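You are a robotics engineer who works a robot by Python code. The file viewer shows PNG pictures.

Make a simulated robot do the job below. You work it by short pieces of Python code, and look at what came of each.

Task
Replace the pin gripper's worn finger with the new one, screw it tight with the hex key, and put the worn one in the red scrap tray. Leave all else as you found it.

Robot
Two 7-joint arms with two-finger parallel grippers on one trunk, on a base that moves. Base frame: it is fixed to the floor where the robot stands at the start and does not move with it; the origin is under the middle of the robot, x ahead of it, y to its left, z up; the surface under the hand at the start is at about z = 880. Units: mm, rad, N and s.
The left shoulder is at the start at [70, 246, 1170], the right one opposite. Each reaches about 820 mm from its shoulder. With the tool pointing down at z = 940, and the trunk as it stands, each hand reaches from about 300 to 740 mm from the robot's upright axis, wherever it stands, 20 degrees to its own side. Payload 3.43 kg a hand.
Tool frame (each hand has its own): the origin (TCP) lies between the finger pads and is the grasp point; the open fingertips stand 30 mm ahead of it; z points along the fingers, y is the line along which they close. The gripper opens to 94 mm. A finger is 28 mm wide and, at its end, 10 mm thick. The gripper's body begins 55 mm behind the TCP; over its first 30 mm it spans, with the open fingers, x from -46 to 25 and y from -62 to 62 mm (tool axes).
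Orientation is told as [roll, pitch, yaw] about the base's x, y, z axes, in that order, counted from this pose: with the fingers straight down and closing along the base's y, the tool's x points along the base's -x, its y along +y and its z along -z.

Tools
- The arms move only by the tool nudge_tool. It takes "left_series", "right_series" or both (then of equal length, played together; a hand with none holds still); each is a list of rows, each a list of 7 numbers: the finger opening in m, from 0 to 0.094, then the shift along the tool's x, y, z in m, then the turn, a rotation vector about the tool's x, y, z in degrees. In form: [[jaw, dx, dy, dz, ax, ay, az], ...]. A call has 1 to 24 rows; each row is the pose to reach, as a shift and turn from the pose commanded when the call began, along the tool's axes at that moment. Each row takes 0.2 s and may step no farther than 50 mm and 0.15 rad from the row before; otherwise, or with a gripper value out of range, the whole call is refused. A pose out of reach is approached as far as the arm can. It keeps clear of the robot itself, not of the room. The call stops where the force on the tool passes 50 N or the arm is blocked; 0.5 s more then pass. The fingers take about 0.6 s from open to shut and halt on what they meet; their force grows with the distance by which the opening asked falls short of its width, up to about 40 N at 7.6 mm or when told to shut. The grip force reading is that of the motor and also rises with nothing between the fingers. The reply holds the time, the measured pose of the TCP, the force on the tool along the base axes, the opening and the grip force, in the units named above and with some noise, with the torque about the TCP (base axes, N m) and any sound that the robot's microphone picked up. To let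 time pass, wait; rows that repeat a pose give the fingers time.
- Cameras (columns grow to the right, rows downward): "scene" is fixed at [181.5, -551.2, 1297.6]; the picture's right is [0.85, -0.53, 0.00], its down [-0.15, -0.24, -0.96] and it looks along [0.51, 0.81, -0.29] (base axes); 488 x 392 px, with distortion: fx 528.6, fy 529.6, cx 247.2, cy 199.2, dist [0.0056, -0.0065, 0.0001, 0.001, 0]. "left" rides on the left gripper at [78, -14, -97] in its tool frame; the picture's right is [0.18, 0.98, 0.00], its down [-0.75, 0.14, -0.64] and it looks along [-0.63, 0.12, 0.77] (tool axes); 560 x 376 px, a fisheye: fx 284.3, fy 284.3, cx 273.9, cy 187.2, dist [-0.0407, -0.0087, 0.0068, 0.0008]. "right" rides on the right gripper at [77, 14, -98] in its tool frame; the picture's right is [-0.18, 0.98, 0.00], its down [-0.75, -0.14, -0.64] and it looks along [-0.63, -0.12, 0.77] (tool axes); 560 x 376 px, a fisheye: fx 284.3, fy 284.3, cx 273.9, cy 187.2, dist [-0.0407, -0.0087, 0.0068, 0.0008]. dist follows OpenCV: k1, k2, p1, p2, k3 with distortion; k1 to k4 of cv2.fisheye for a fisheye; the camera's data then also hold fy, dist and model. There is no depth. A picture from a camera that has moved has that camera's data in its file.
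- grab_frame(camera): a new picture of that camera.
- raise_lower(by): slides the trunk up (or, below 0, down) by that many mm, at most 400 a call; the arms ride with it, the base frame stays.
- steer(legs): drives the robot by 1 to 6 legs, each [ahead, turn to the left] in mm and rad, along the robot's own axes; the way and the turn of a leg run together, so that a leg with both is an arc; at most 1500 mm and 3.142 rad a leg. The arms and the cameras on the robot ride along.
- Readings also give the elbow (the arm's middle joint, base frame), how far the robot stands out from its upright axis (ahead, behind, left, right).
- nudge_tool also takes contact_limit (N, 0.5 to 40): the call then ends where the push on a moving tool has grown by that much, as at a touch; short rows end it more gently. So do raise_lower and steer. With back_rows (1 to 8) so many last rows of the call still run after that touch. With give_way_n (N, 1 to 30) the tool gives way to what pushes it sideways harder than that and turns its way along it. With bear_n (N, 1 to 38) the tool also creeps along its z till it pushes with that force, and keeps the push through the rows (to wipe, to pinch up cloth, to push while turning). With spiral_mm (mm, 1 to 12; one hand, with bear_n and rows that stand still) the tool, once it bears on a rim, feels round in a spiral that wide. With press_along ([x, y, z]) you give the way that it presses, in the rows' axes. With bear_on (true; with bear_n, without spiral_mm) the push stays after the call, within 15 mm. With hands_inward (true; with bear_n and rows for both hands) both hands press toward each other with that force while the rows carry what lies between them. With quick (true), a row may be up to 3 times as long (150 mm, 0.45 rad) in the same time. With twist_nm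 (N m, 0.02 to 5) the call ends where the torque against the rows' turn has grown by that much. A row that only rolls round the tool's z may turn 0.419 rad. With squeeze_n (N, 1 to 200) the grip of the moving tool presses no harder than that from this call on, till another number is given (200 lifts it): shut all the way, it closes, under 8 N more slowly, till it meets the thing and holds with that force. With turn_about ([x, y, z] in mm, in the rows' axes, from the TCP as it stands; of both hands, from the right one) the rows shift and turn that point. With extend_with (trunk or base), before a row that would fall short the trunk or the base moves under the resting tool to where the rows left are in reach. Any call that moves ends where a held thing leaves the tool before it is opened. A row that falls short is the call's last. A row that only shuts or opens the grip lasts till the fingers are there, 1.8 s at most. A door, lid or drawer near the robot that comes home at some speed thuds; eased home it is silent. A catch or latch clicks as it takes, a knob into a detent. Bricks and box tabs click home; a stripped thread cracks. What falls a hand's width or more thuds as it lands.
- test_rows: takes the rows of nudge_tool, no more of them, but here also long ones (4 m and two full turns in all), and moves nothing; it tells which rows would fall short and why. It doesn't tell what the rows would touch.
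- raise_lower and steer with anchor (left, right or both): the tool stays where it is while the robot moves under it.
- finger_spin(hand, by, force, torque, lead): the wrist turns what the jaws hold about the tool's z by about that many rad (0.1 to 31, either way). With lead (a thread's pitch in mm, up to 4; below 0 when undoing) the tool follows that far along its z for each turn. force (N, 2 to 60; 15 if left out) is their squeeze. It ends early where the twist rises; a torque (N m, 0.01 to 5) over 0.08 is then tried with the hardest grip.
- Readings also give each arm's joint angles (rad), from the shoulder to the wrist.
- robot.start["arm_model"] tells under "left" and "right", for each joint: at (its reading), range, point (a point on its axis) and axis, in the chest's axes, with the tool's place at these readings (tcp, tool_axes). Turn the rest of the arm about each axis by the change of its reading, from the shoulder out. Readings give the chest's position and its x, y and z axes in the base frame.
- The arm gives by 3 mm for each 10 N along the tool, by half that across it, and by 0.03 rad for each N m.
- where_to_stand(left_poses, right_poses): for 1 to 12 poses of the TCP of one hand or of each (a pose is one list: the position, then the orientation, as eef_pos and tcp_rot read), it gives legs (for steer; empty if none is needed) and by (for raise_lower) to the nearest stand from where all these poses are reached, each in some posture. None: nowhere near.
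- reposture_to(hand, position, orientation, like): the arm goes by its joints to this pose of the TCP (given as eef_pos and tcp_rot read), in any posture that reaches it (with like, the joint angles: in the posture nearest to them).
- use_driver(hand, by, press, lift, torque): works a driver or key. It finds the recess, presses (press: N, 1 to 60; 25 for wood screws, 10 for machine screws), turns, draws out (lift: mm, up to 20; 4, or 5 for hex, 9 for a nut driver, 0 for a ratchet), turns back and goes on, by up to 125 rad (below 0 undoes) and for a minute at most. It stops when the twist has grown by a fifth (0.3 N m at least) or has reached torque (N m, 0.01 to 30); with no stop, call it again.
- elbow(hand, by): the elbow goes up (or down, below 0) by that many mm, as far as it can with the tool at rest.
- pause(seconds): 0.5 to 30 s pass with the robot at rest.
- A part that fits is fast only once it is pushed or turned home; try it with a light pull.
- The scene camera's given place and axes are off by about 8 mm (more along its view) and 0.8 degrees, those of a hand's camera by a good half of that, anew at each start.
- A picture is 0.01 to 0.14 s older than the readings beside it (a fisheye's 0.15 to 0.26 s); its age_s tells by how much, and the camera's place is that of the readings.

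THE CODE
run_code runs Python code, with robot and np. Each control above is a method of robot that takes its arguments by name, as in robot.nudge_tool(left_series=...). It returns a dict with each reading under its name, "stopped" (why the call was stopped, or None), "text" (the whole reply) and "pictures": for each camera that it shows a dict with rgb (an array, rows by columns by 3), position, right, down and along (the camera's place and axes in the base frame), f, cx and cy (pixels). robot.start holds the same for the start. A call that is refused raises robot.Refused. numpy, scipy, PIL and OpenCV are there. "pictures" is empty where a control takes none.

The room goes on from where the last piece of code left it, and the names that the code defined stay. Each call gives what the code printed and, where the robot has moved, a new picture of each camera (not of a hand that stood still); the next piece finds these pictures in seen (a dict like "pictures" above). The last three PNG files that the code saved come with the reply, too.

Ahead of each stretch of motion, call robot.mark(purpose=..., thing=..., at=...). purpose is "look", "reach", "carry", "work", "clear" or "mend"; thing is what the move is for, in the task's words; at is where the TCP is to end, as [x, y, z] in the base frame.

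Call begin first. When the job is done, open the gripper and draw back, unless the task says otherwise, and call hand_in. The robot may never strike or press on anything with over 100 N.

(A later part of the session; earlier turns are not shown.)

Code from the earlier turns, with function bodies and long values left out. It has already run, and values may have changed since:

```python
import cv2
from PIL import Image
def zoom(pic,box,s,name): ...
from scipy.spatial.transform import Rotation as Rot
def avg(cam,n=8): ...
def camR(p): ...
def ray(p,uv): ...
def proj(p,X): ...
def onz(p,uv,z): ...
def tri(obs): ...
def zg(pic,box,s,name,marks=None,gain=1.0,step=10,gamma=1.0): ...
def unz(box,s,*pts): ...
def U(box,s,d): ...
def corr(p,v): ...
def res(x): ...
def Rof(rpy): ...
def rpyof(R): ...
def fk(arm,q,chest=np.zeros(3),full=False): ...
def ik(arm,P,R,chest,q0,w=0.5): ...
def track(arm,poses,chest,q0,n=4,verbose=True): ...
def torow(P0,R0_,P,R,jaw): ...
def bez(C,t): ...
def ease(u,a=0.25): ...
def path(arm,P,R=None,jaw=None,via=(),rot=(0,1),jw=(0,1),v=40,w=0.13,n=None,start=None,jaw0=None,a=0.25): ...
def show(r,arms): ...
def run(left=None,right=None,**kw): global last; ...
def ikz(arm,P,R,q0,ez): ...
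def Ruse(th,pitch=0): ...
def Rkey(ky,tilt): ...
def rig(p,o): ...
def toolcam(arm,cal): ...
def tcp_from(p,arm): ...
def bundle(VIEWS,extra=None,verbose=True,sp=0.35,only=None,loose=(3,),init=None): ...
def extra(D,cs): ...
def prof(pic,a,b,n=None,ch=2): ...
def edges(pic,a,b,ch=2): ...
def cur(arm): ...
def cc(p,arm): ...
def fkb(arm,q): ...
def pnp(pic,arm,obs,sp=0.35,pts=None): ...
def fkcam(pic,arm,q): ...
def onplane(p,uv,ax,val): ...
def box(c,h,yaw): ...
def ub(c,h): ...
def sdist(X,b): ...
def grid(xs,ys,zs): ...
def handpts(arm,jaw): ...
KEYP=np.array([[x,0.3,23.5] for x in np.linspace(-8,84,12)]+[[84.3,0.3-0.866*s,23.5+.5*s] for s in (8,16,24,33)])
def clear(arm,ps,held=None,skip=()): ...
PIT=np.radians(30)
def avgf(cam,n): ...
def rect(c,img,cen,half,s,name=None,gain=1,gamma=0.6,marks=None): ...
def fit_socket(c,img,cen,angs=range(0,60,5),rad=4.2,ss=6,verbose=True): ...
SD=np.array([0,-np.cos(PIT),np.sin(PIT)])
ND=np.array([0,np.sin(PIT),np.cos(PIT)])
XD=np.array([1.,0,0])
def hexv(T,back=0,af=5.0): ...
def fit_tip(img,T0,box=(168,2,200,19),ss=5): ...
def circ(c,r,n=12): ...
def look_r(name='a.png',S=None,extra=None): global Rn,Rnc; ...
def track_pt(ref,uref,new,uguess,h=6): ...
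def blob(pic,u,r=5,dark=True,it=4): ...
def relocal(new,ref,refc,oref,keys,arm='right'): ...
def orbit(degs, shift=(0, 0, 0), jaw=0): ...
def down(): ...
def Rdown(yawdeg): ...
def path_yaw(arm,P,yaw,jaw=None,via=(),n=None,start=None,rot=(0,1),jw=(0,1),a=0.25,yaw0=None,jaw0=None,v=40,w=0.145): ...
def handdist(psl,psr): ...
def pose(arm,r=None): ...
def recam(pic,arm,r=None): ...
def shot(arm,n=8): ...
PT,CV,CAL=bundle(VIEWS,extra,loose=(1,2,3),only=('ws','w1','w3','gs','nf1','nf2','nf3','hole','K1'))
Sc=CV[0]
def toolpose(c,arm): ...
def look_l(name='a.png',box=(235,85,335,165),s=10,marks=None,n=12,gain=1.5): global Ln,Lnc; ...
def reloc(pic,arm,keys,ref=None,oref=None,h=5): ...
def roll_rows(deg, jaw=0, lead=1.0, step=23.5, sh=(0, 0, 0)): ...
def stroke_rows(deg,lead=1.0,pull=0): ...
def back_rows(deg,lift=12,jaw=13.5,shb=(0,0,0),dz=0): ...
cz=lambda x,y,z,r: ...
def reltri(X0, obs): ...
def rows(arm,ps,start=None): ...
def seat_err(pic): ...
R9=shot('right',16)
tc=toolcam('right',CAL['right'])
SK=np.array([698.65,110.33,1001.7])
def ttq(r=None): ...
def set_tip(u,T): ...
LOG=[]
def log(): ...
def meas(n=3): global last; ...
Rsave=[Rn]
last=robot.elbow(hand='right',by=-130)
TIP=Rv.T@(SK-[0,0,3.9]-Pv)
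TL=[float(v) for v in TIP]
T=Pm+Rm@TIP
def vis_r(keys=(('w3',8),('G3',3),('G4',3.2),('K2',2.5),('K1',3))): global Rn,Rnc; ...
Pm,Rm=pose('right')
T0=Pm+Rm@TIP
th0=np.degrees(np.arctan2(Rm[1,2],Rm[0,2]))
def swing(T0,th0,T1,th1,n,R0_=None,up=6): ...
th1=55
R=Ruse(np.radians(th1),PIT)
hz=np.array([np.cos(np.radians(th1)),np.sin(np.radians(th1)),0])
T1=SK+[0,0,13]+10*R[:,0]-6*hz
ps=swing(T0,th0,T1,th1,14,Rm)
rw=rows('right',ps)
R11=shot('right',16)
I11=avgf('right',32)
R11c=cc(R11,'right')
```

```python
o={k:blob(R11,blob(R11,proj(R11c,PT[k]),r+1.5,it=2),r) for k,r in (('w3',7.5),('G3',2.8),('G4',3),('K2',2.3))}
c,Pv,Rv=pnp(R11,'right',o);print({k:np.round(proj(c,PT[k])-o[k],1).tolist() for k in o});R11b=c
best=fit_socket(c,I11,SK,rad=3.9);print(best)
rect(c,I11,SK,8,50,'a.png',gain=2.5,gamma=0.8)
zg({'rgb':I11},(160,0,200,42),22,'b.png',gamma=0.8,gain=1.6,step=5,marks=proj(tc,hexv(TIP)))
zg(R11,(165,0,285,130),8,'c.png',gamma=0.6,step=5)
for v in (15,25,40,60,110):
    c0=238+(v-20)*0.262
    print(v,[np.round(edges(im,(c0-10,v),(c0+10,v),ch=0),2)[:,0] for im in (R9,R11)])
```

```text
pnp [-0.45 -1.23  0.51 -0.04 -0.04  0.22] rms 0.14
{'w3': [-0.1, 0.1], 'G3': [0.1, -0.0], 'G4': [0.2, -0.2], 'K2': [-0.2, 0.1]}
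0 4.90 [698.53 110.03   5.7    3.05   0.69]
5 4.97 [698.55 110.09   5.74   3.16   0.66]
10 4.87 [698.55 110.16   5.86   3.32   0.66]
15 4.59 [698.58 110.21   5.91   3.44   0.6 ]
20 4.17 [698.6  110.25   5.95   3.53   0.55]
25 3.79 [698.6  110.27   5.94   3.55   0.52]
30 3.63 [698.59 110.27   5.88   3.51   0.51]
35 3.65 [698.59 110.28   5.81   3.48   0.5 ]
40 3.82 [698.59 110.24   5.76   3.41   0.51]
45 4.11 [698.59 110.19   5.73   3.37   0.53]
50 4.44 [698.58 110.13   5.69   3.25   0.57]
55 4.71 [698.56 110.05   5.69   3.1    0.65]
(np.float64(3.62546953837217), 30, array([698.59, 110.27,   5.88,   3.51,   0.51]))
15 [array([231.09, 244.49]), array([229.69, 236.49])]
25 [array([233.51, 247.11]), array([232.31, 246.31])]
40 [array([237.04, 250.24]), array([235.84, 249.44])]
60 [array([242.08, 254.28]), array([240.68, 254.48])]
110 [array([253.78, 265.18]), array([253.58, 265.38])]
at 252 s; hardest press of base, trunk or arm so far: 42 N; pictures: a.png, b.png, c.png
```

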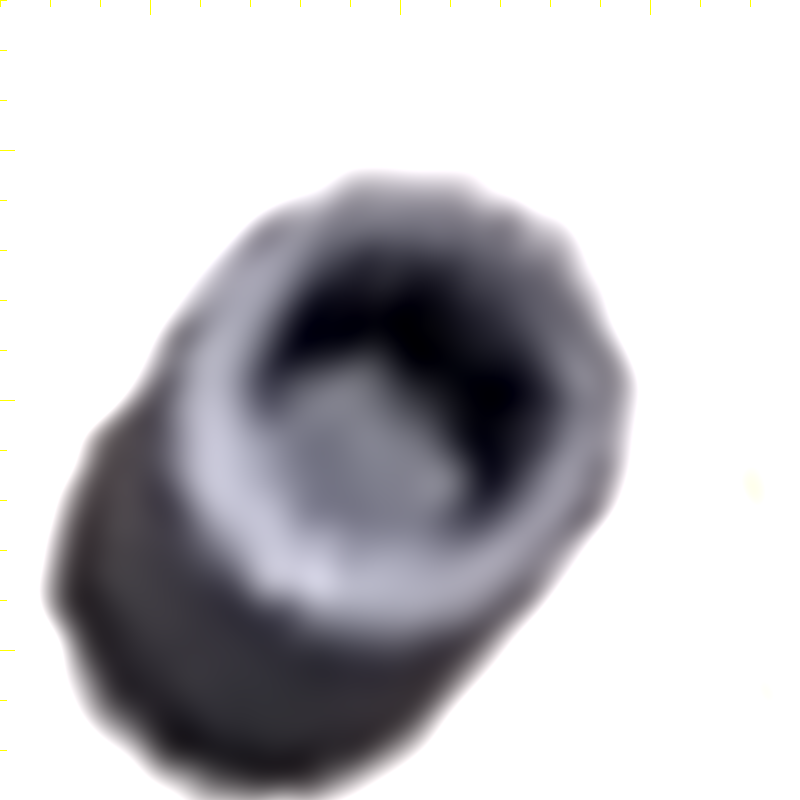

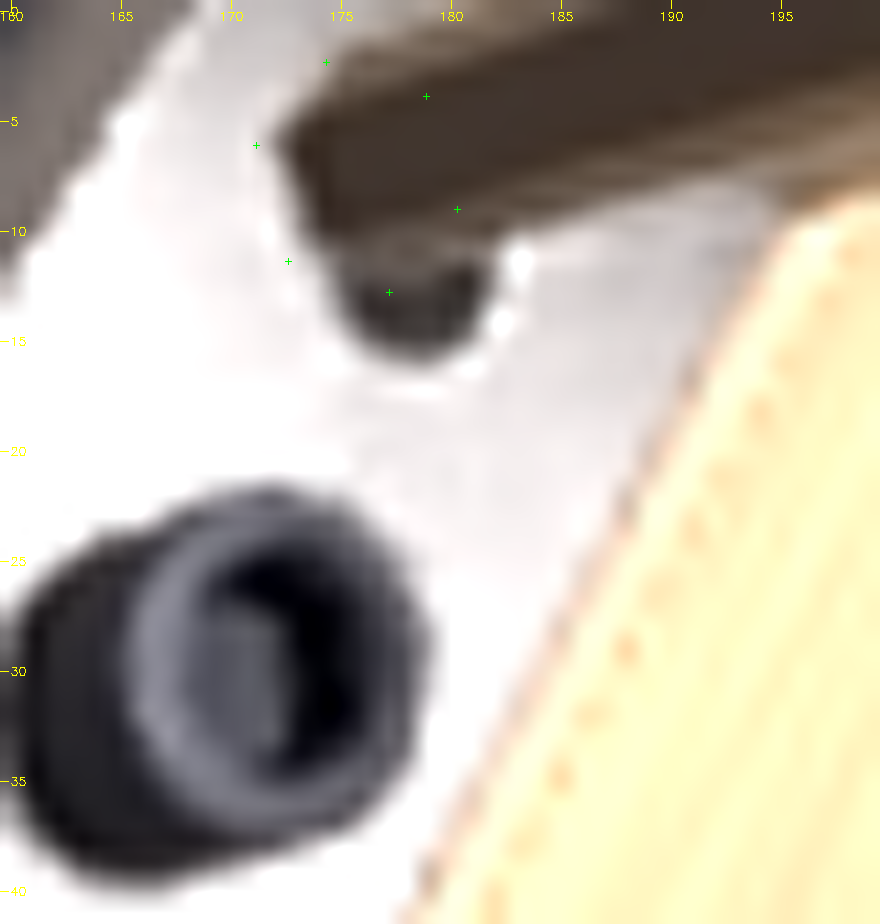

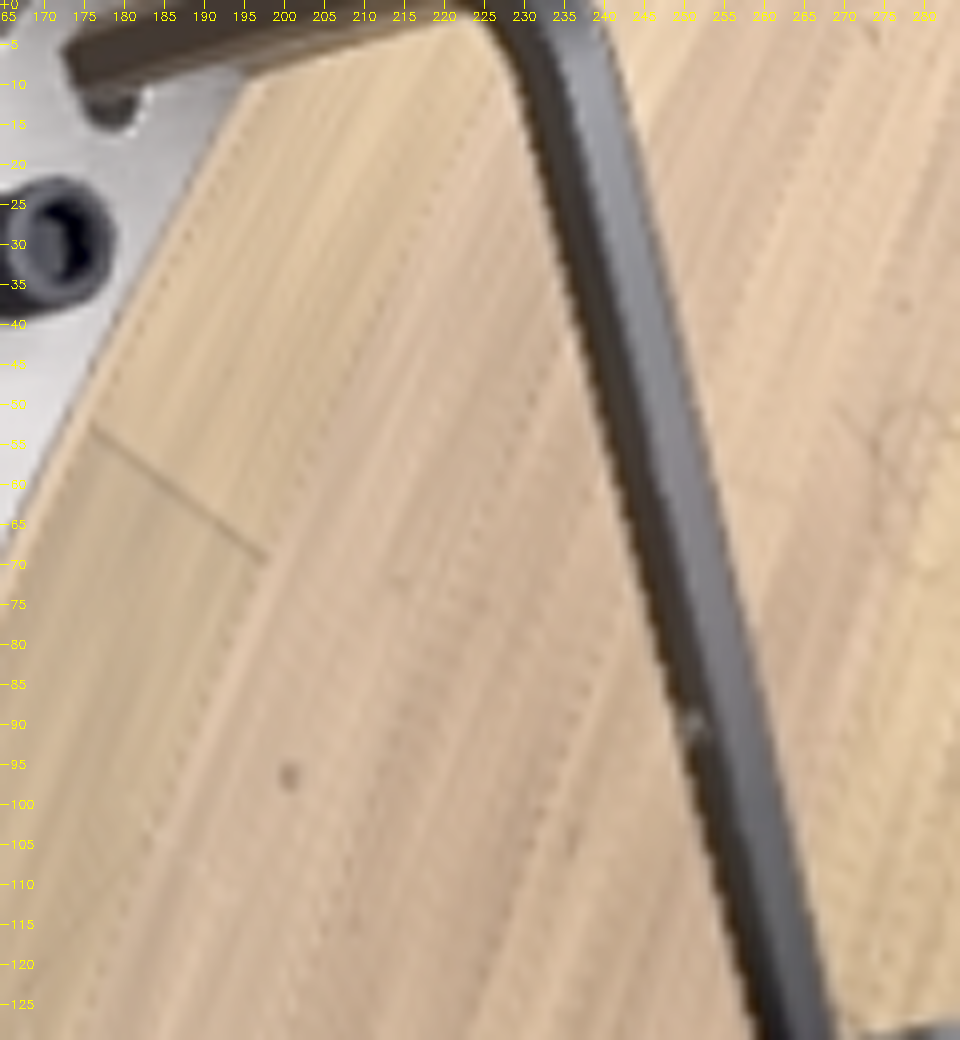

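```python
L4=shot('left',24);L4c=cc(L4,'left')
Tb=Pv+Rv@TIP
zg(L4,(25,60,135,135),11,'a.png',gamma=0.8,step=5,marks=proj(L4c,[SK,PT['w3'],PT['gs'],Tb,Tb+[0,0,15],Tb+[0,0,33]]))
zg(L4,(25,60,135,135),11,'b.png',gamma=0.8,step=5)
T=np.array([84.2,-28.2,38.5])
for nm,dv in (('-z',[0,0,-1]),('ND',ND),('x',XD),('SD',SD)): print(nm,proj(tc,T+np.array(dv))-proj(tc,T),proj(tc,np.array([76,0.3,23.5])+np.array(dv))-proj(tc,np.array([76,0.3,23.5])))
```

```text
-z [-0.65  0.14] [-0.31  0.13]
ND [ 1.51 -0.44] [ 1.45 -0.38]
x [-0.49 -1.79] [-0.51 -2.14]
SD [-1.32  0.49] [-1.89  0.41]
at 252 s; hardest press of base, trunk or arm so far: 42 N; pictures: a.png, b.png
```

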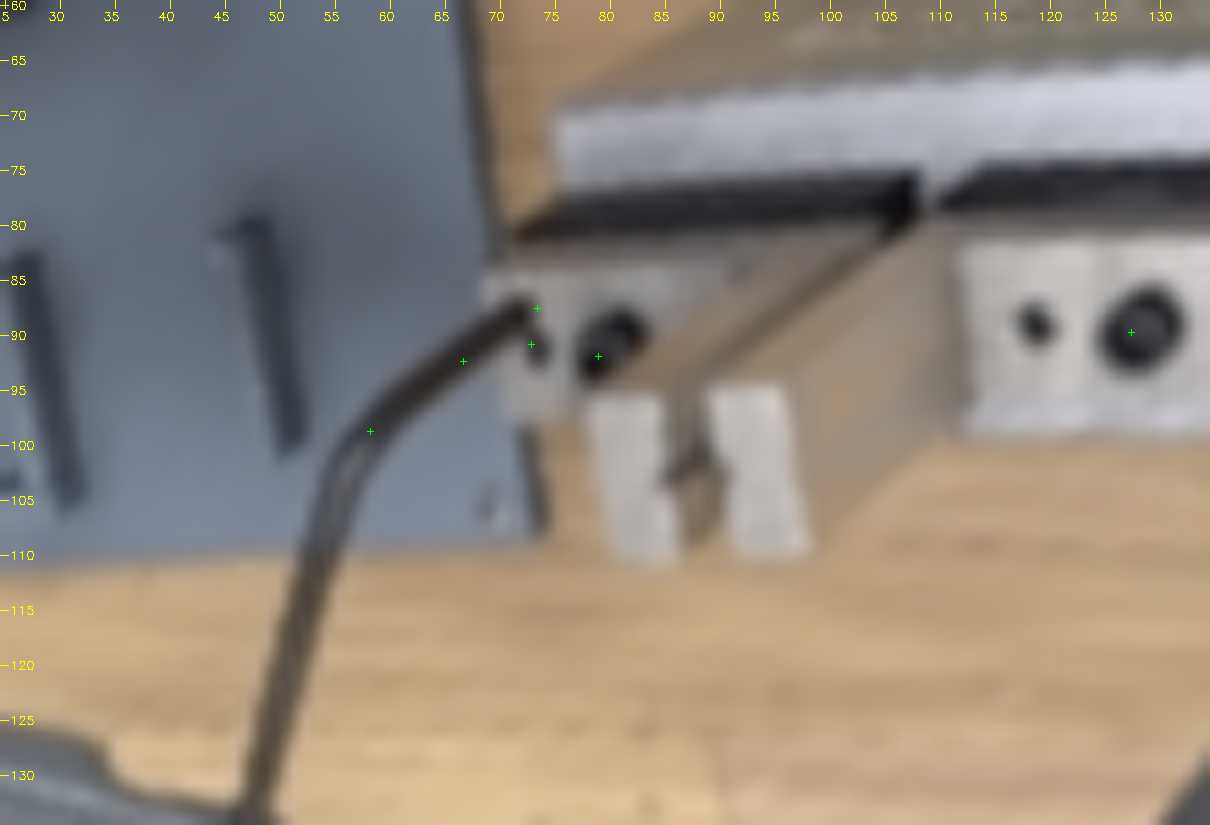

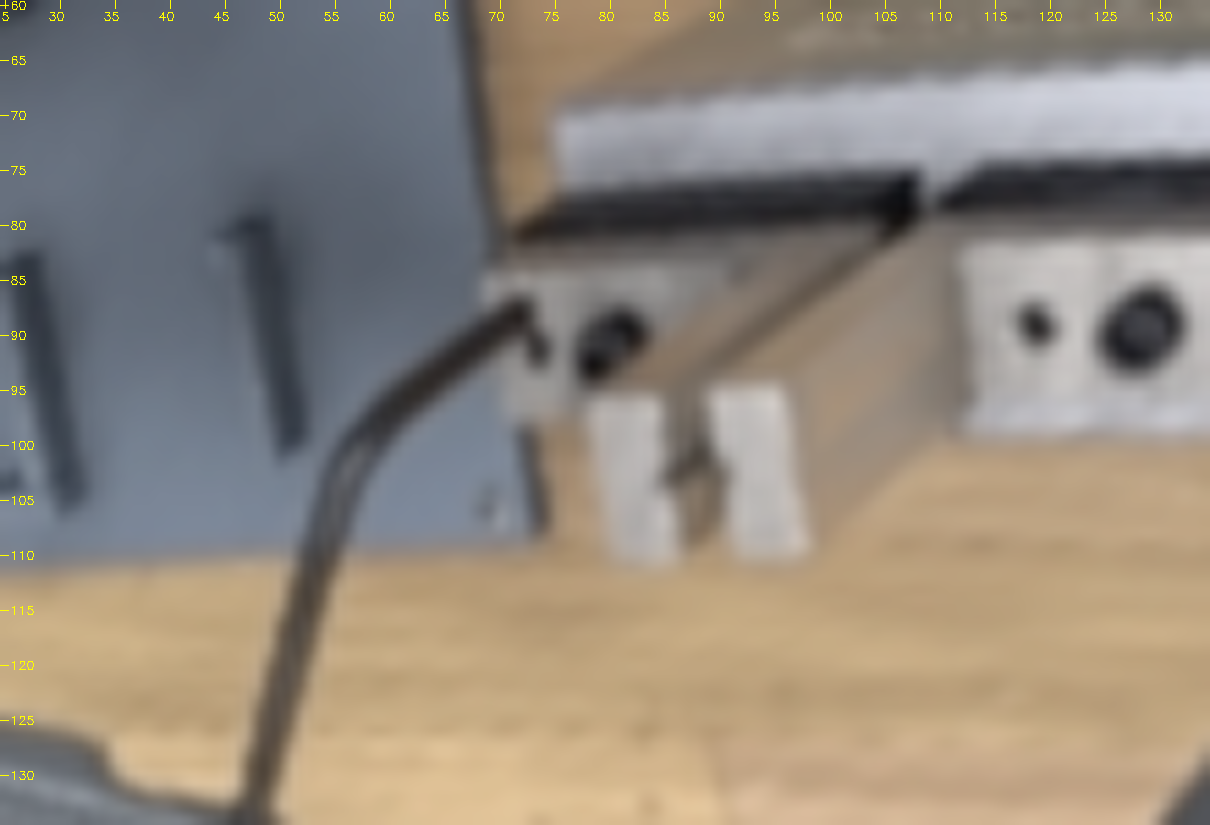

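```python
print(pose('right'))
print(TIP,TL,SK,PIT)
```

```text
(array([ 746.89,   48.23, 1059.08]), array([[-0.82,  0.29,  0.49],
       [ 0.57,  0.41,  0.71],
       [ 0.  ,  0.87, -0.5 ]]))
[ 84.93 -29.13  36.62] [84.92990523215349, -29.13466966764797, 36.62283896503748] [ 698.65  110.33 1001.7 ] 0.5235987755982988
at 252 s; hardest press of base, trunk or arm so far: 42 N; pictures: none, as the robot has not moved
```

```python
c,Pv,Rv=vis_r()
print(Pv,pose('right')[0],Pv-pose('right')[0])
print(ND,XD,SD)
print('tip px',proj(tc,TIP))
Image.fromarray(cv2.resize(Rn['rgb'].astype(np.uint8),None,fx=2,fy=2,interpolation=cv2.INTER_CUBIC)).save('b.png')
Sn=robot.grab_frame(camera='scene')
Sn=Sn['pictures']['scene'] if 'pictures' in Sn else Sn
Image.fromarray(cv2.resize(Sn['rgb'].astype(np.uint8),None,fx=2,fy=2,interpolation=cv2.INTER_CUBIC)).save('c.png')
print(KEYP.shape, KEYP[[0,-1]])
```

```text
pnp [-0.44 -1.22  0.5  -0.04 -0.04  0.21] rms 0.14
{'w3': np.float64(0.1), 'G3': np.float64(0.0), 'G4': np.float64(0.3), 'K2': np.float64(0.2)} tip-sock [-11.91   1.74  13.48] th 55.4
[ 746.78   49.22 1058.16] [ 746.89   48.23 1059.08] [-0.11  0.99 -0.91]
[0.   0.5  0.87] [1. 0. 0.] [ 0.   -0.87  0.5 ]
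tip px [175.77   7.57]
(16, 3) [[ -8.     0.3   23.5 ]
 [ 84.3  -28.28  40.  ]]
at 252 s; hardest press of base, trunk or arm so far: 42 N; pictures: a.png, b.png, c.png
```

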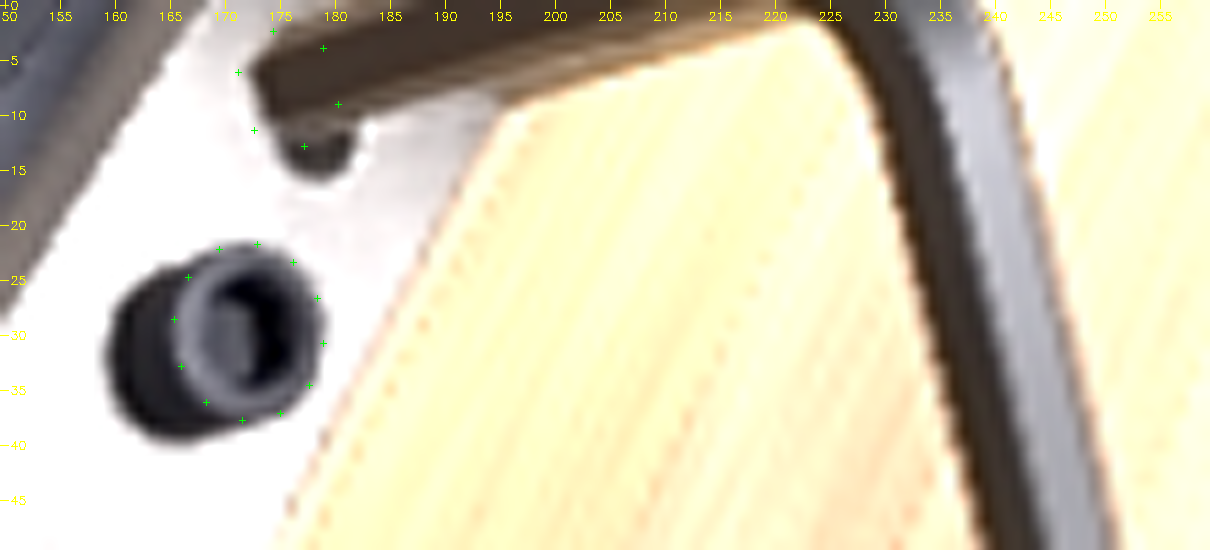

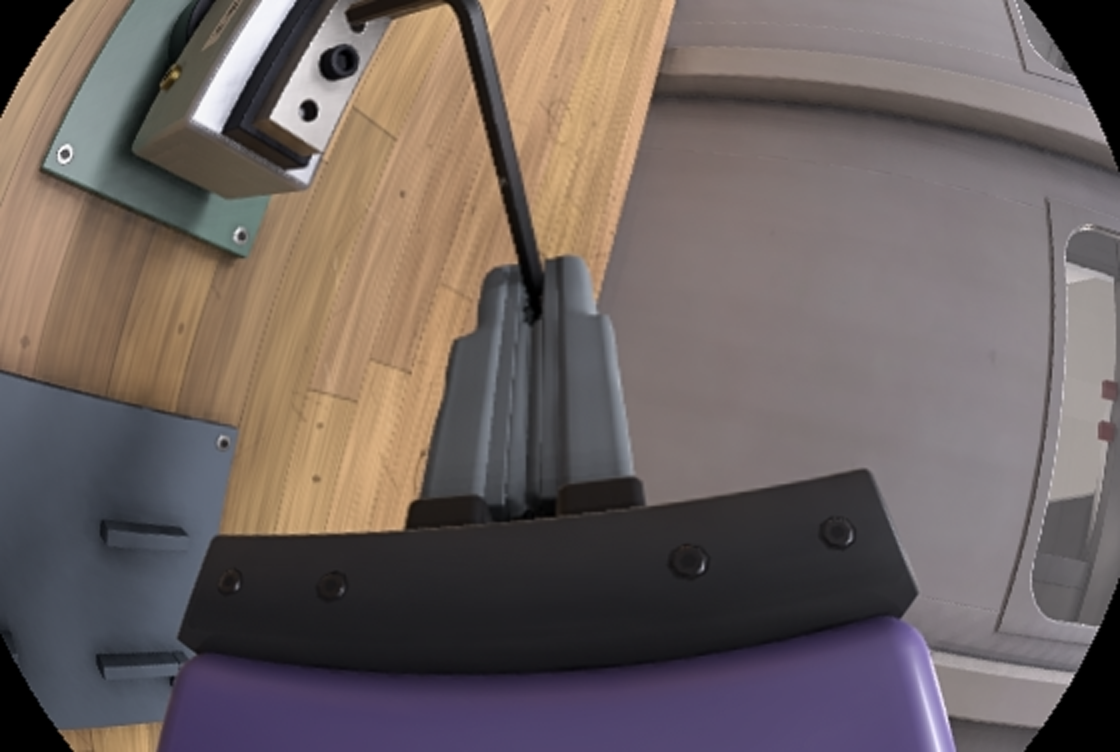

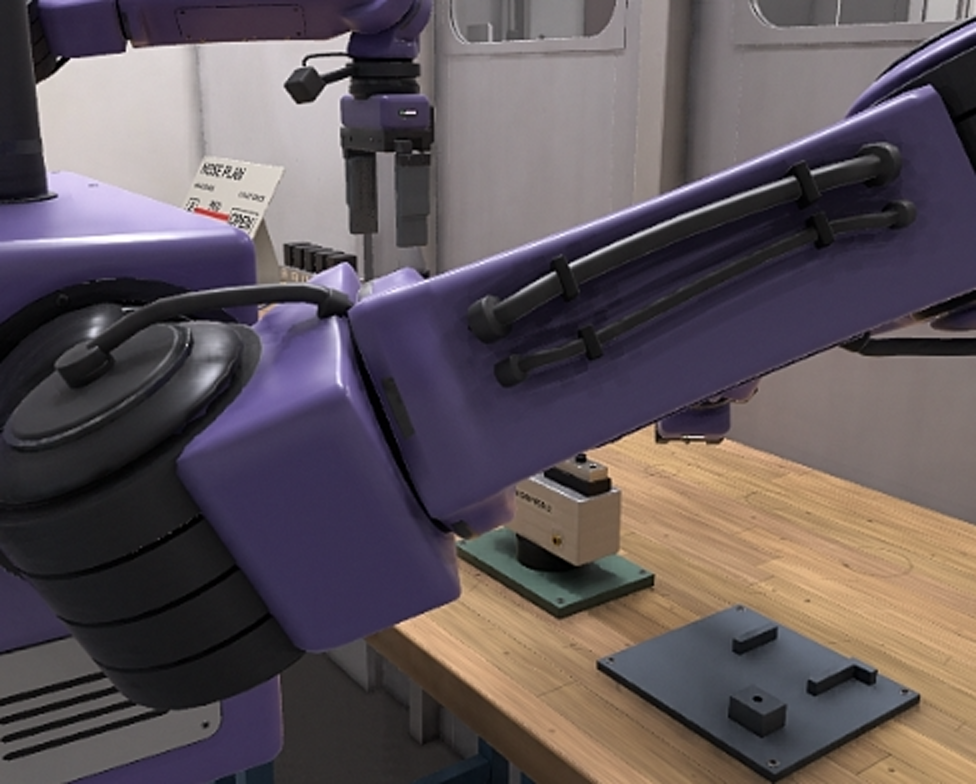

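```python
Ln=shot('left',24);Lnc=cc(Ln,'left')
Tw=Pv+Rv@TIP
print(proj(Lnc,Tw),proj(Lnc,SK))
mk=np.r_[proj(Lnc,np.array([Tw,SK,Pv+Rv@(TIP-SD*33)])),proj(Lnc,np.array([PT[k] for k in ['w1','w2','w3']]))]
zg(Ln,(40,60,110,115),15,'a.png',gamma=0.8,gain=1.4,step=5,marks=mk)
zg(Rn,(160,0,290,170),6,'b.png',gamma=0.7,gain=1.5,step=10,marks=proj(tc,KEYP))
print(KEYP)
print(Lnc['position'],Lnc['right'],Lnc['down'])
```

```text
[73.31 87.51] [78.91 91.9 ]
[[ -8.     0.3   23.5 ]
 [  0.36   0.3   23.5 ]
 [  8.73   0.3   23.5 ]
 [ 17.09   0.3   23.5 ]
 [ 25.45   0.3   23.5 ]
 [ 33.82   0.3   23.5 ]
 [ 42.18   0.3   23.5 ]
 [ 50.55   0.3   23.5 ]
 [ 58.91   0.3   23.5 ]
 [ 67.27   0.3   23.5 ]
 [ 75.64   0.3   23.5 ]
 [ 84.     0.3   23.5 ]
 [ 84.3   -6.63  27.5 ]
 [ 84.3  -13.56  31.5 ]
 [ 84.3  -20.48  35.5 ]
 [ 84.3  -28.28  40.  ]]
[ 570.11  338.27 1291.05] [-0.19  0.98 -0.  ] [0.75 0.14 0.64]
at 252 s; hardest press of base, trunk or arm so far: 42 N; pictures: a.png, b.png
```

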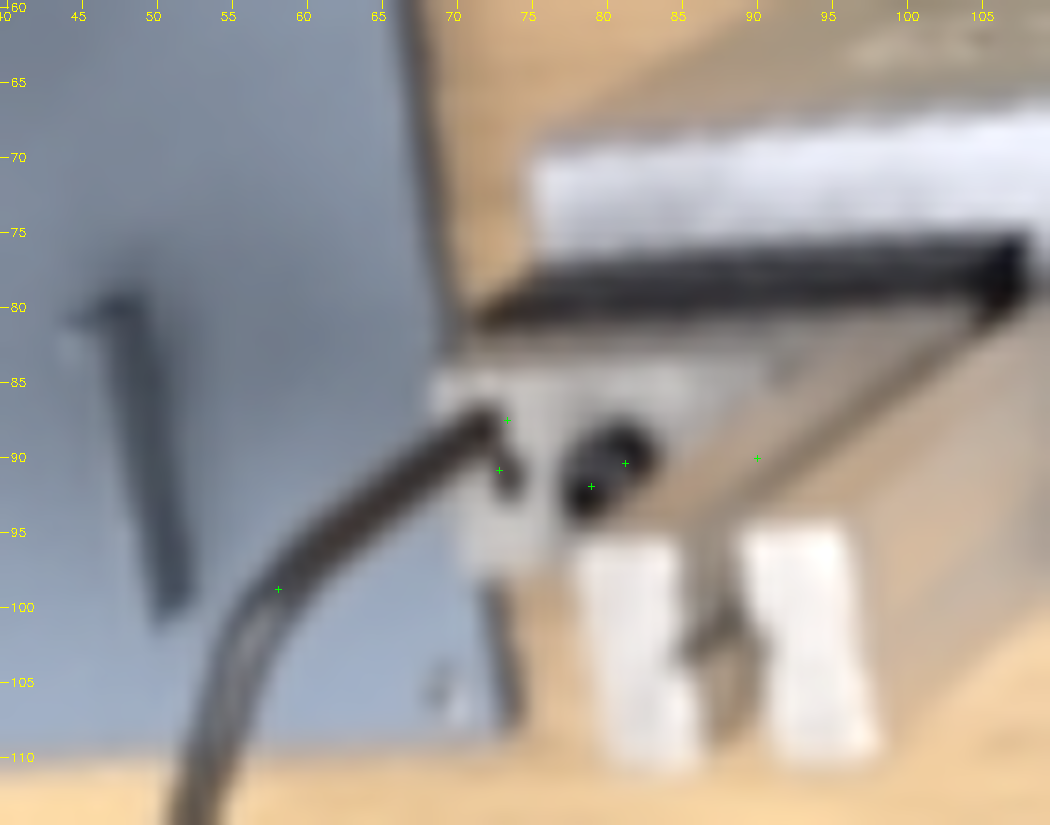

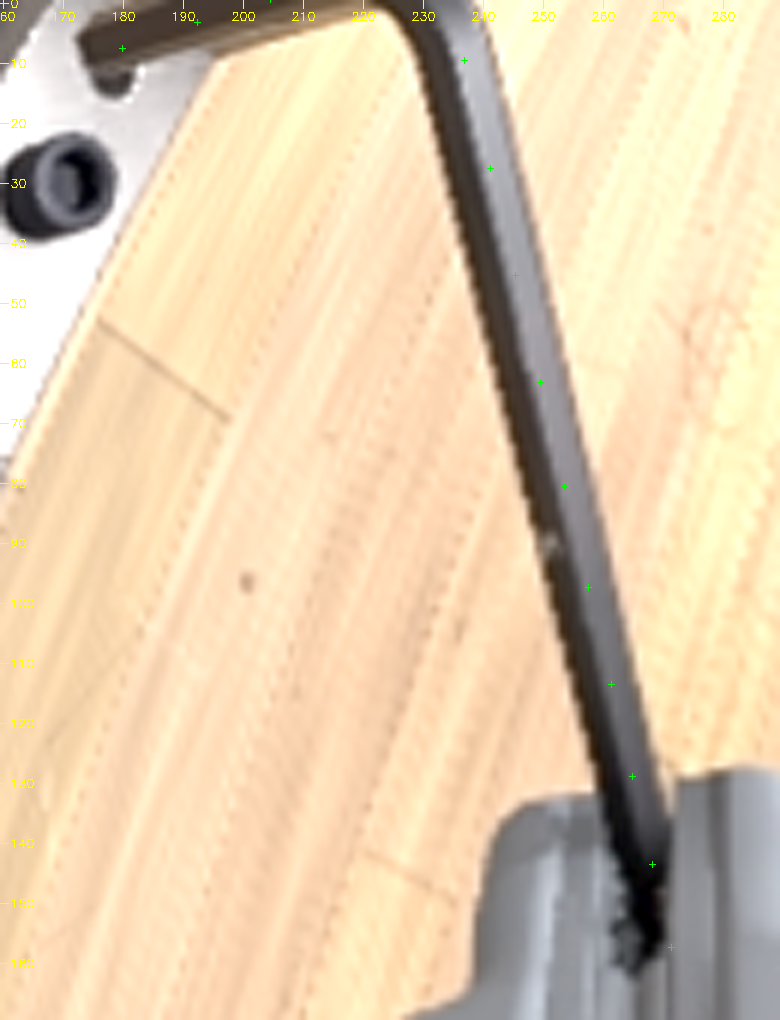

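```python
for ul,ur in [((72.3,87.8),(79.3,92.1)),((72.6,87.6),(79.1,92.1)),((72.0,88.0),(79.5,92.1))]:
    X=reltri(SK,[(c,(176.6,6.9),proj(c,SK)),(Lnc,ul,ur)])
    X=X[0] if isinstance(X,tuple) else X
    print(X-SK,'tool',Rv.T@(X-Pv), 'reproj',proj(c,X),proj(Lnc,X)-proj(Lnc,SK)+ur)
T2=set_tip((176.6,6.9),TIP);print(T2)
print(LOG)
```

```text
[-12.62   0.87  15.42] tool [ 85.03 -28.    34.69] reproj [176.61   6.9 ] [72.3 87.8]
[-12.51   1.27  14.85] tool [ 85.16 -28.3   35.31] reproj [176.38   6.78] [72.59 87.7 ]
[-12.74   0.48  15.99] tool [ 84.9  -27.7   34.06] reproj [176.83   7.03] [72.02 87.89]
tip moved by [0.61 0.22]
[ 85.15 -28.83  37.15]
[(np.float64(52.12418611836254), np.float64(0.11840717843478253)), (np.float64(29.366706465758476), np.float64(0.19569041109652882)), (np.float64(29.38271019319658), np.float64(0.13222700396508272)), (np.float64(13.431845612593506), np.float64(0.17297765211059946)), (np.float64(13.424547663367834), np.float64(0.10261047706213983)), (np.float64(-14.269150907648738), np.float64(0.35647779457159867)), (np.float64(-14.28316748859336), np.float64(0.30125387030350265)), (np.float64(-26.424998469065518), np.float64(0.3937124139134918)), (np.float64(-26.574966129074348), np.float64(0.3677244718224054))]
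at 252 s; hardest press of base, trunk or arm so far: 42 N; pictures: none, as the robot has not moved
```

```python
TIP=np.array([85.05,-28.15,35.0]);TL=[float(v) for v in TIP];print(proj(tc,TIP))
T0=Pv+Rv@TIP;th0=np.degrees(np.arctan2(Rv[1,2],Rv[0,2]))
ps=swing(T0,th0,SK+[0,0,3.0],93,9,R0_=Rv,up=4)
ps=ps+[ps[-1]]*2
print(np.array([P+R@TIP-SK for P,R,j in ps]))
print(clear('right',ps))
rr=rows('right',ps,start=(Pv,Rv))
t=robot.test_rows(right_series=rr);print(t['text'])
```

```text
[176.51   6.92]
[[-12.12   1.01  14.99]
 [-10.88   0.91  14.45]
 [ -9.05   0.76  13.37]
 [ -7.19   0.6   11.92]
 [ -5.34   0.45  10.13]
 [ -3.48   0.29   7.98]
 [ -1.65   0.14   5.51]
 [ -0.41   0.03   3.65]
 [  0.     0.     3.  ]
 [  0.     0.     3.  ]
 [  0.     0.     3.  ]]
{'tip': (54.3, 'nfoot', 0), 'fing': (62.2, 'nfoot', 0), 'body': (85.8, 'body', 8), 'cam': (109.4, 'nfoot', 10)}
every row is in reach
at 252 s; hardest press of base, trunk or arm so far: 42 N; pictures: scene
```

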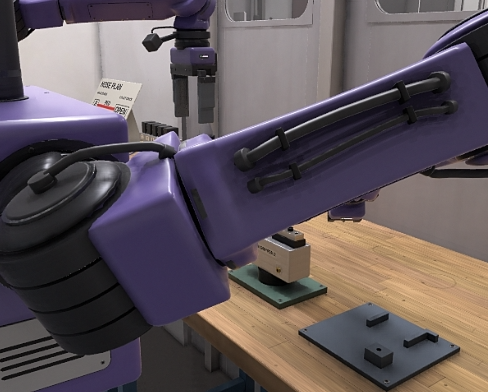

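```python
robot.mark(purpose='reach',thing='hex key into the screw of the new finger',at=[float(v) for v in ps[-1][0]])
run(right=rr,turn_about=None,contact_limit=4) if False else run(right=rr,contact_limit=4)
c,Pv,Rv=vis_r()
print(Pv-pose('right')[0])
Ln=shot('left',24);Lnc=cc(Ln,'left')
zg(Ln,(40,60,110,115),15,'b.png',gamma=0.8,gain=1.4,step=5,marks=proj(Lnc,np.array([Pv+Rv@TIP,SK,PT['w1']])))
```

```text
t 254.9 stopped: None
right [784.8, 97.6, 1045.3] [1.046, -0.001, 0.05] F [0.5, -0.1, -0.6] T [-0.02, -0.01, 0.03] w 3.7 gf 40.2 q [2.044, -0.031, 0.567, 1.115, 0.993, -1.031, 0.028]
  > left_mean force: [0.1, 0.13, -0.07]
  > right_mean force: [-0.02, 0.18, -0.13]
  > right joints allow a turn about the tool's z of: [2.967, -3.84]
  > hardest press of base, trunk or arm so far: 42 N
  > stops so far: 1
pnp [-0.86 -0.58  0.72 -0.08  0.    0.2 ] rms 0.16
{'w3': np.float64(0.1), 'G3': np.float64(0.3), 'G4': np.float64(0.2), 'K2': np.float64(0.3)} tip-sock [0.59 0.94 1.54] th 92.7
[-0.03  0.27 -1.16]
at 255 s; hardest press of base, trunk or arm so far: 42 N; pictures: scene, right, a.png, b.png
```

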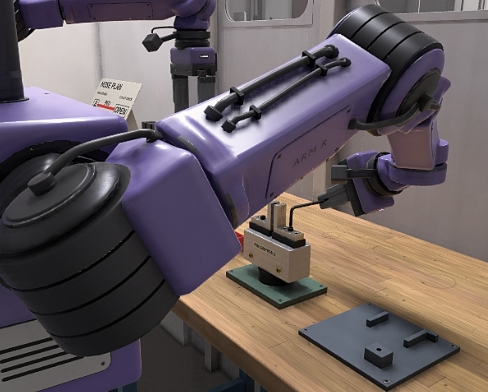

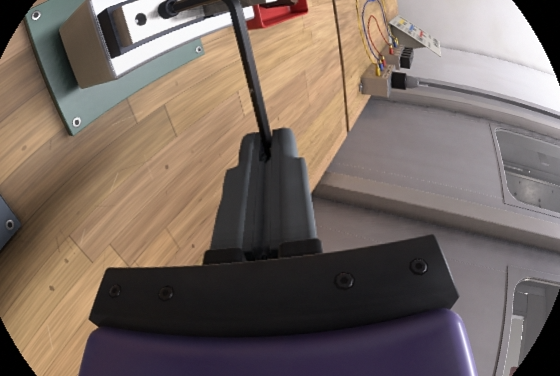

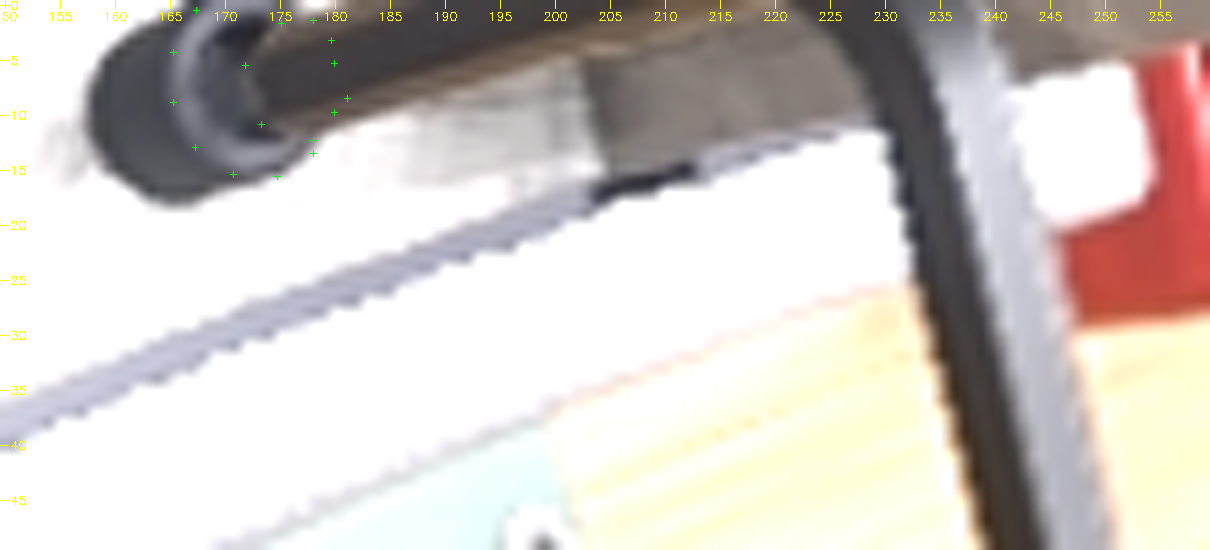

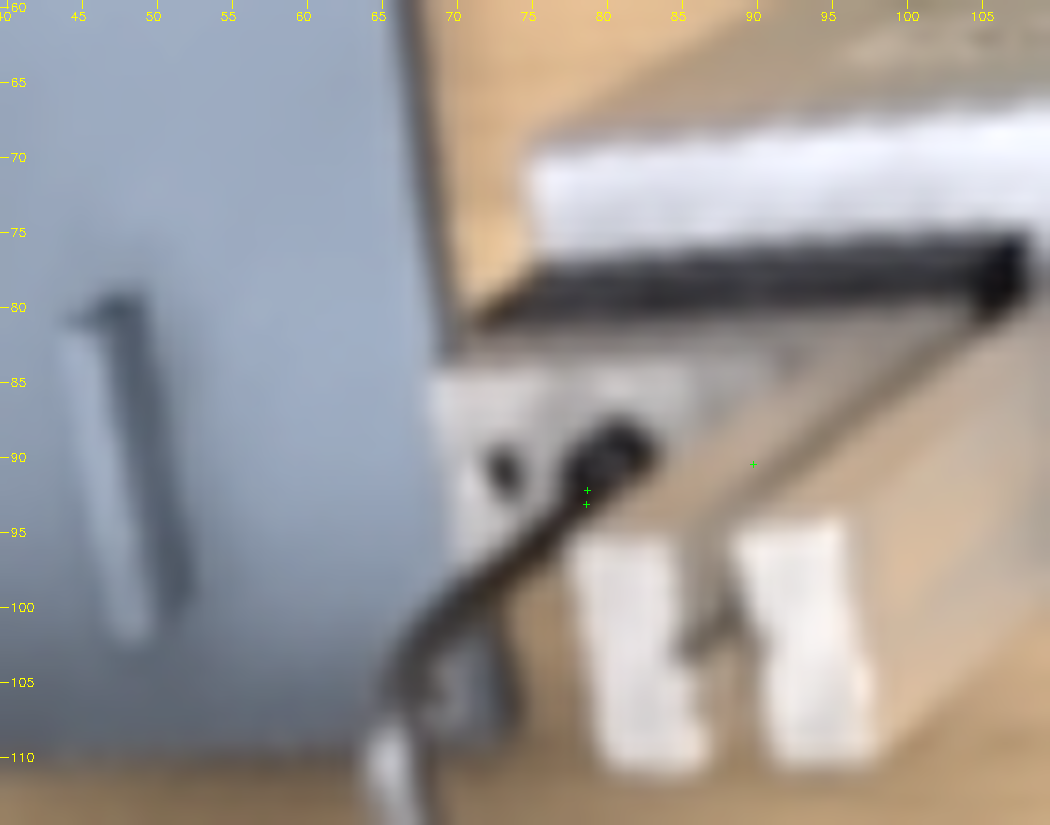

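```python
Sn=avg('scene',24)
Tw=Pv+Rv@TIP
u=proj(Sc,SK);print(u)
x0,y0=int(u[0])-20,int(u[1])-28
zg(Sn,(x0,y0,x0+45,y0+42),22,'b.png',gamma=0.7,gain=1.3,step=5,marks=proj(Sc,np.array([Tw,Tw+[0,0,12],Tw+[0,0,22],SK,SK-[0,0,6],PT['w1'],PT['w3']])))
zg(Rn,(152,0,196,24),26,'a.png',gamma=0.6,gain=1.7,step=5,marks=np.r_[proj(c,circ(SK,4.6)),proj(tc,hexv(TIP)),proj(c,np.array([SK]))])
zg(Ln,(62,82,92,110),32,'c.png',gamma=0.8,gain=1.4,step=5,marks=proj(Lnc,np.array([Tw,Tw+[0,0,12],Tw+[0,0,22],SK,SK-[0,0,6],PT['w1']])))
```

```text
[289.98 227.24]
at 255 s; hardest press of base, trunk or arm so far: 42 N; pictures: b.png, a.png, c.png
```

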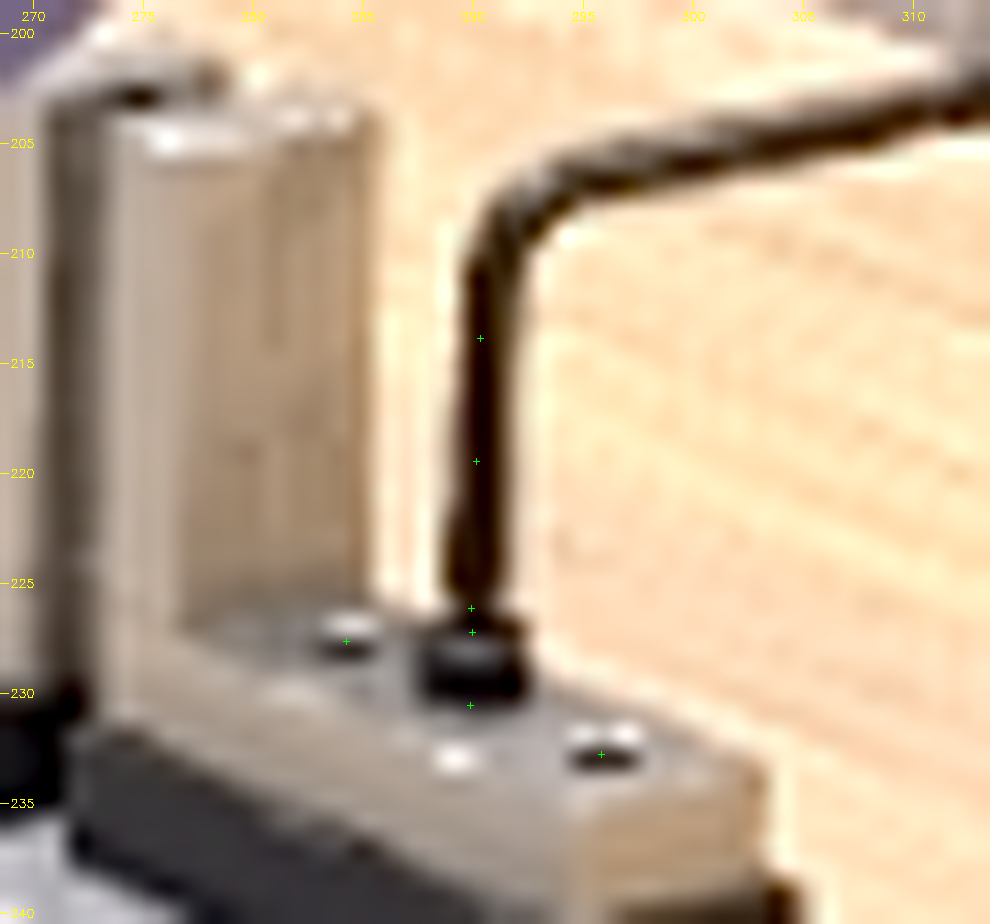

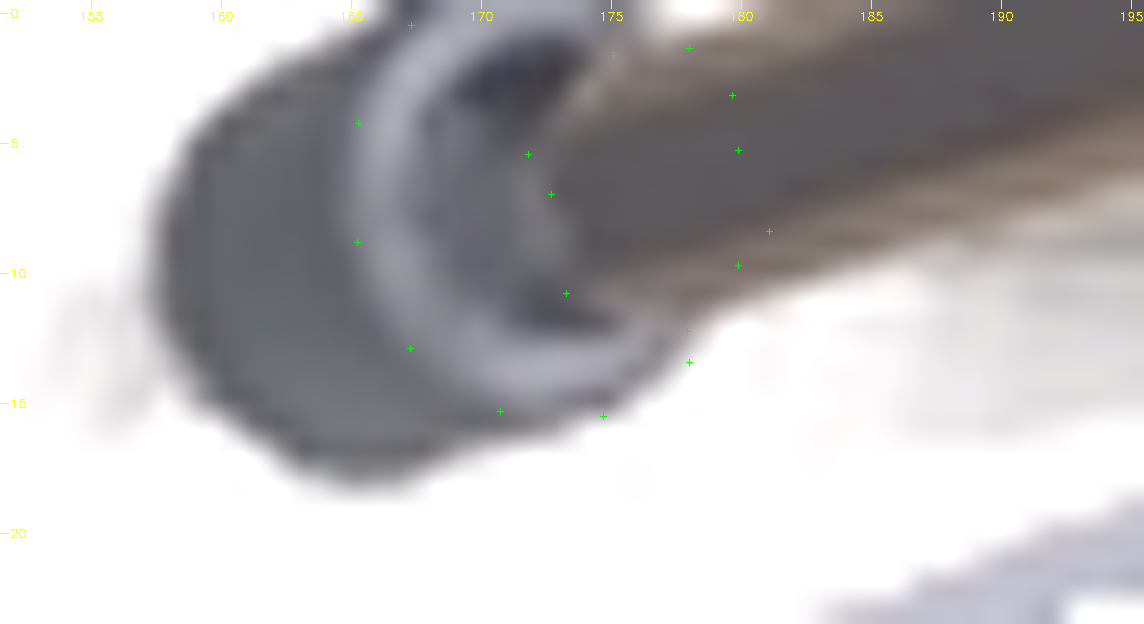

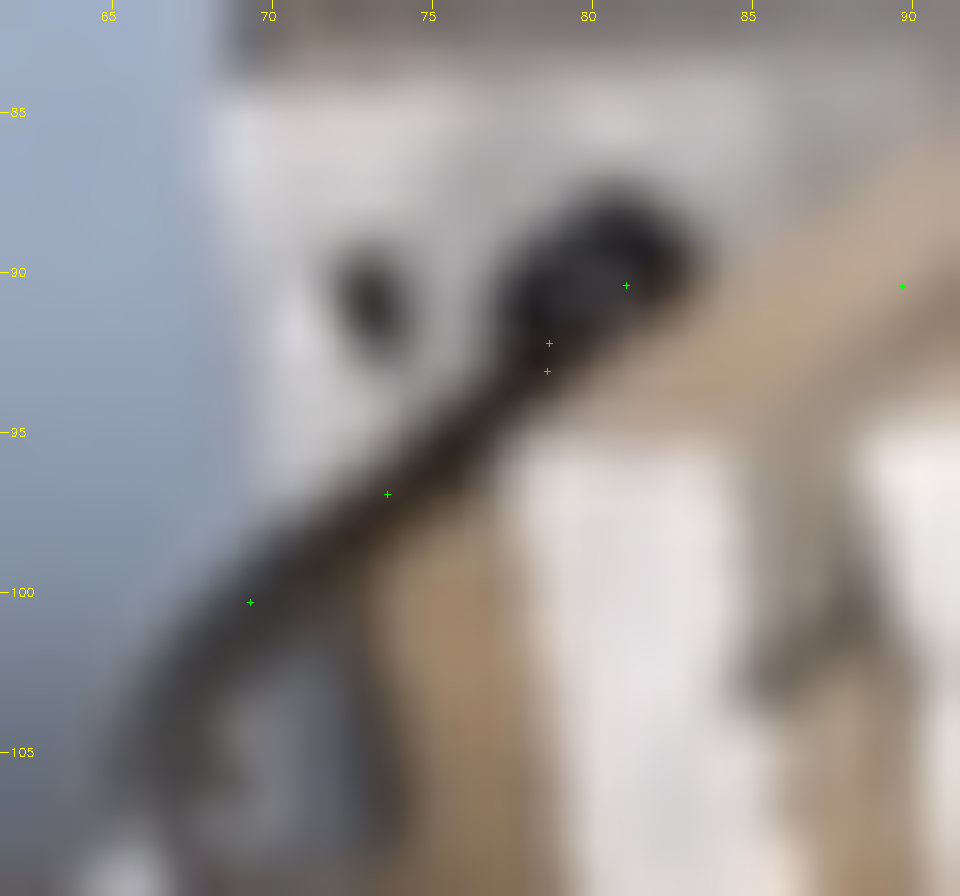

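```python
d=SK-(Pv+Rv@TIP);d[2]=0;d*=0.92
ps=[(Pv+d*0.7,Rv,0),(Pv+d,Rv,0)]+[(Pv+d-[0,0,0.65*k],Rv,0) for k in range(1,11)]
robot.mark(purpose='work',thing='hex key into the screw of the new finger',at=[float(v) for v in ps[-1][0]])
run(right=rows('right',ps,start=(Pv,Rv)),contact_limit=2.5)
c,Pv,Rv=vis_r();log()
```

```text
t 257.4 stopped: stopped in row 10 (right hand): the force on the tool changed by as much as was asked; the commanded pose now lies on the row's line, as far along as the tool got
right [784.1, 99.7, 1043.4] [1.046, -0.001, 0.05] F [-1.0, -0.1, -1.3] T [-0.03, 0.0, 0.02] w 3.7 gf 40.2 q [2.039, -0.03, 0.567, 1.117, 0.991, -1.028, 0.023]
  > right joints allow a turn about the tool's z of: [2.967, -3.84]
  > hardest press of base, trunk or arm so far: 42 N
  > stops so far: 1
  > stopped in row 10 (right hand): the force on the tool changed by as much as was asked; the commanded pose now lies on the row's line, as far along as the tool got
pnp [-0.56 -0.57  0.54 -0.08 -0.    0.18] rms 0.16
{'w3': np.float64(0.1), 'G3': np.float64(0.3), 'G4': np.float64(0.1), 'K2': np.float64(0.3)} tip-sock [-0.18  0.53 -1.28] th 92.7
** th 92.8 torque about tip [-0.01  0.07 -0.  ] F tang -0.1 radial 1.0 up -1.3 Tz tcp 0.02
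at 257 s; hardest press of base, trunk or arm so far: 42 N; pictures: scene, a.png
```

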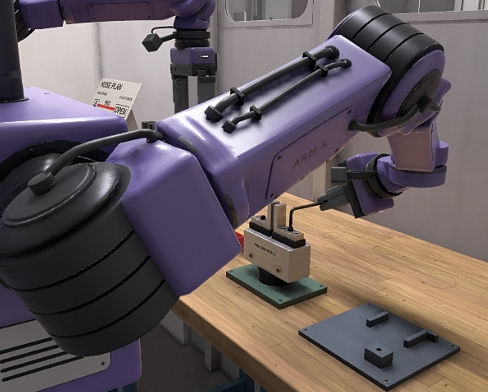

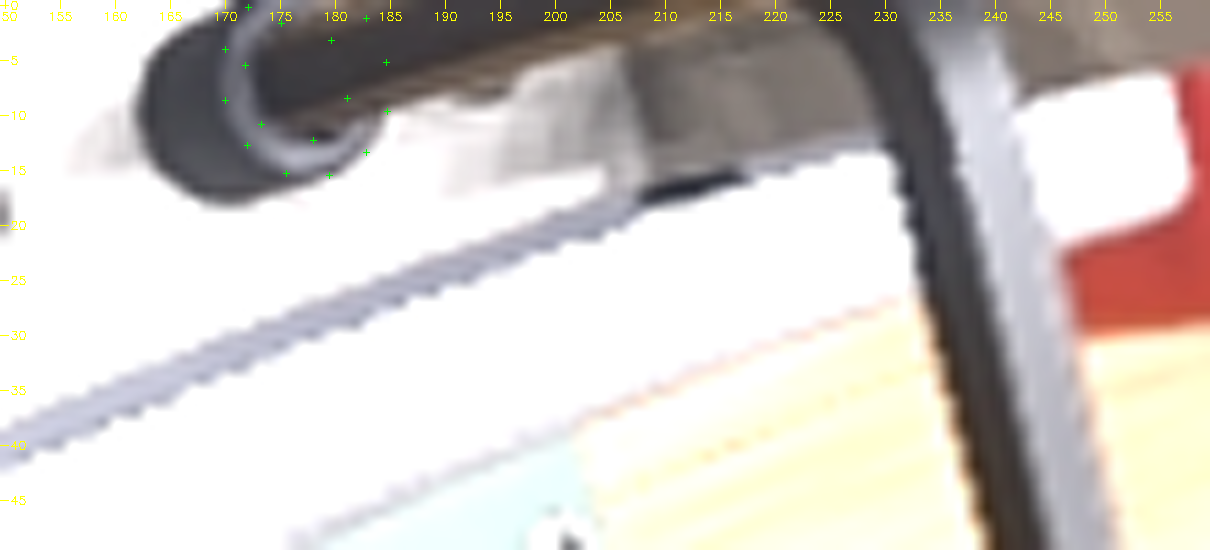

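```python
Sn=avg('scene',24);Tw=Pv+Rv@TIP
zg(Sn,(x0,y0,x0+45,y0+42),22,'b.png',gamma=0.7,gain=1.3,step=5,marks=proj(Sc,np.array([Tw,Tw+[0,0,12],Tw+[0,0,22],SK,SK-[0,0,6],PT['w1'],PT['w3']])))
Rn=shot('right',32)
zg(Rn,(156,0,200,24),26,'a.png',gamma=0.7,gain=2.5,step=5,marks=np.r_[proj(c,circ(SK,4.6)),proj(tc,hexv(TIP)),proj(c,np.array([SK]))])
Ln=shot('left',24);Lnc=cc(Ln,'left')
zg(Ln,(62,82,92,110),32,'c.png',gamma=0.8,gain=1.4,step=5,marks=proj(Lnc,np.array([Tw,Tw+[0,0,12],Tw+[0,0,22],SK,SK-[0,0,6],PT['w1']])))
print(proj(c,SK),proj(tc,TIP))
print(last['text'])
```

```text
[177.47   6.79] [176.51   6.92]
time_s: 257.4
left_eef_pos: [640.3, 353.9, 1189.5]
left_tcp_rot: [-0.003, -0.001, -0.004]
left_force: [-0.4, 0.3, -1.0]
left_torque: [-0.03, 0.0, 0.04]
left_grip_width: 93.1
left_grip_force: 0.0
left_joint angles: [2.96, 0.92, 0.426, 1.768, -0.262, -1.963, 1.058]
left_elbow: [326.4, 468.0, 1347.5]
right_eef_pos: [784.1, 99.7, 1043.4]
right_tcp_rot: [1.046, -0.001, 0.05]
right_force: [-1.0, -0.1, -1.3]
right_torque: [-0.03, 0.0, 0.02]
right_grip_width: 3.7
right_grip_force: 40.2
right_joint angles: [2.039, -0.03, 0.567, 1.117, 0.991, -1.028, 0.023]
right_elbow: [532.7, -226.2, 1278.0]
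right joints allow a turn about the tool's z of: [2.967, -3.84]
trunk travel left (down, up): [-751.0, 89.0]
robot x, y, heading: [192.4, 0.4, -0.008]
stands out: [652.0, 272.0, 548.0, 309.0]
chest position: [193.5, -0.2, 1170.7]
chest axes: [[1.0, -0.0049, -0.0001], [0.0049, 1.0, -0.0002], [0.0001, 0.0002, 1.0]]
hardest press of base, trunk or arm so far: 42 N
stops so far: 1
stopped in row 10 (right hand): the force on the tool changed by as much as was asked; the commanded pose now lies on the row's line, as far along as the tool got
at 257 s; hardest press of base, trunk or arm so far: 42 N; pictures: b.png, a.png, c.png
```

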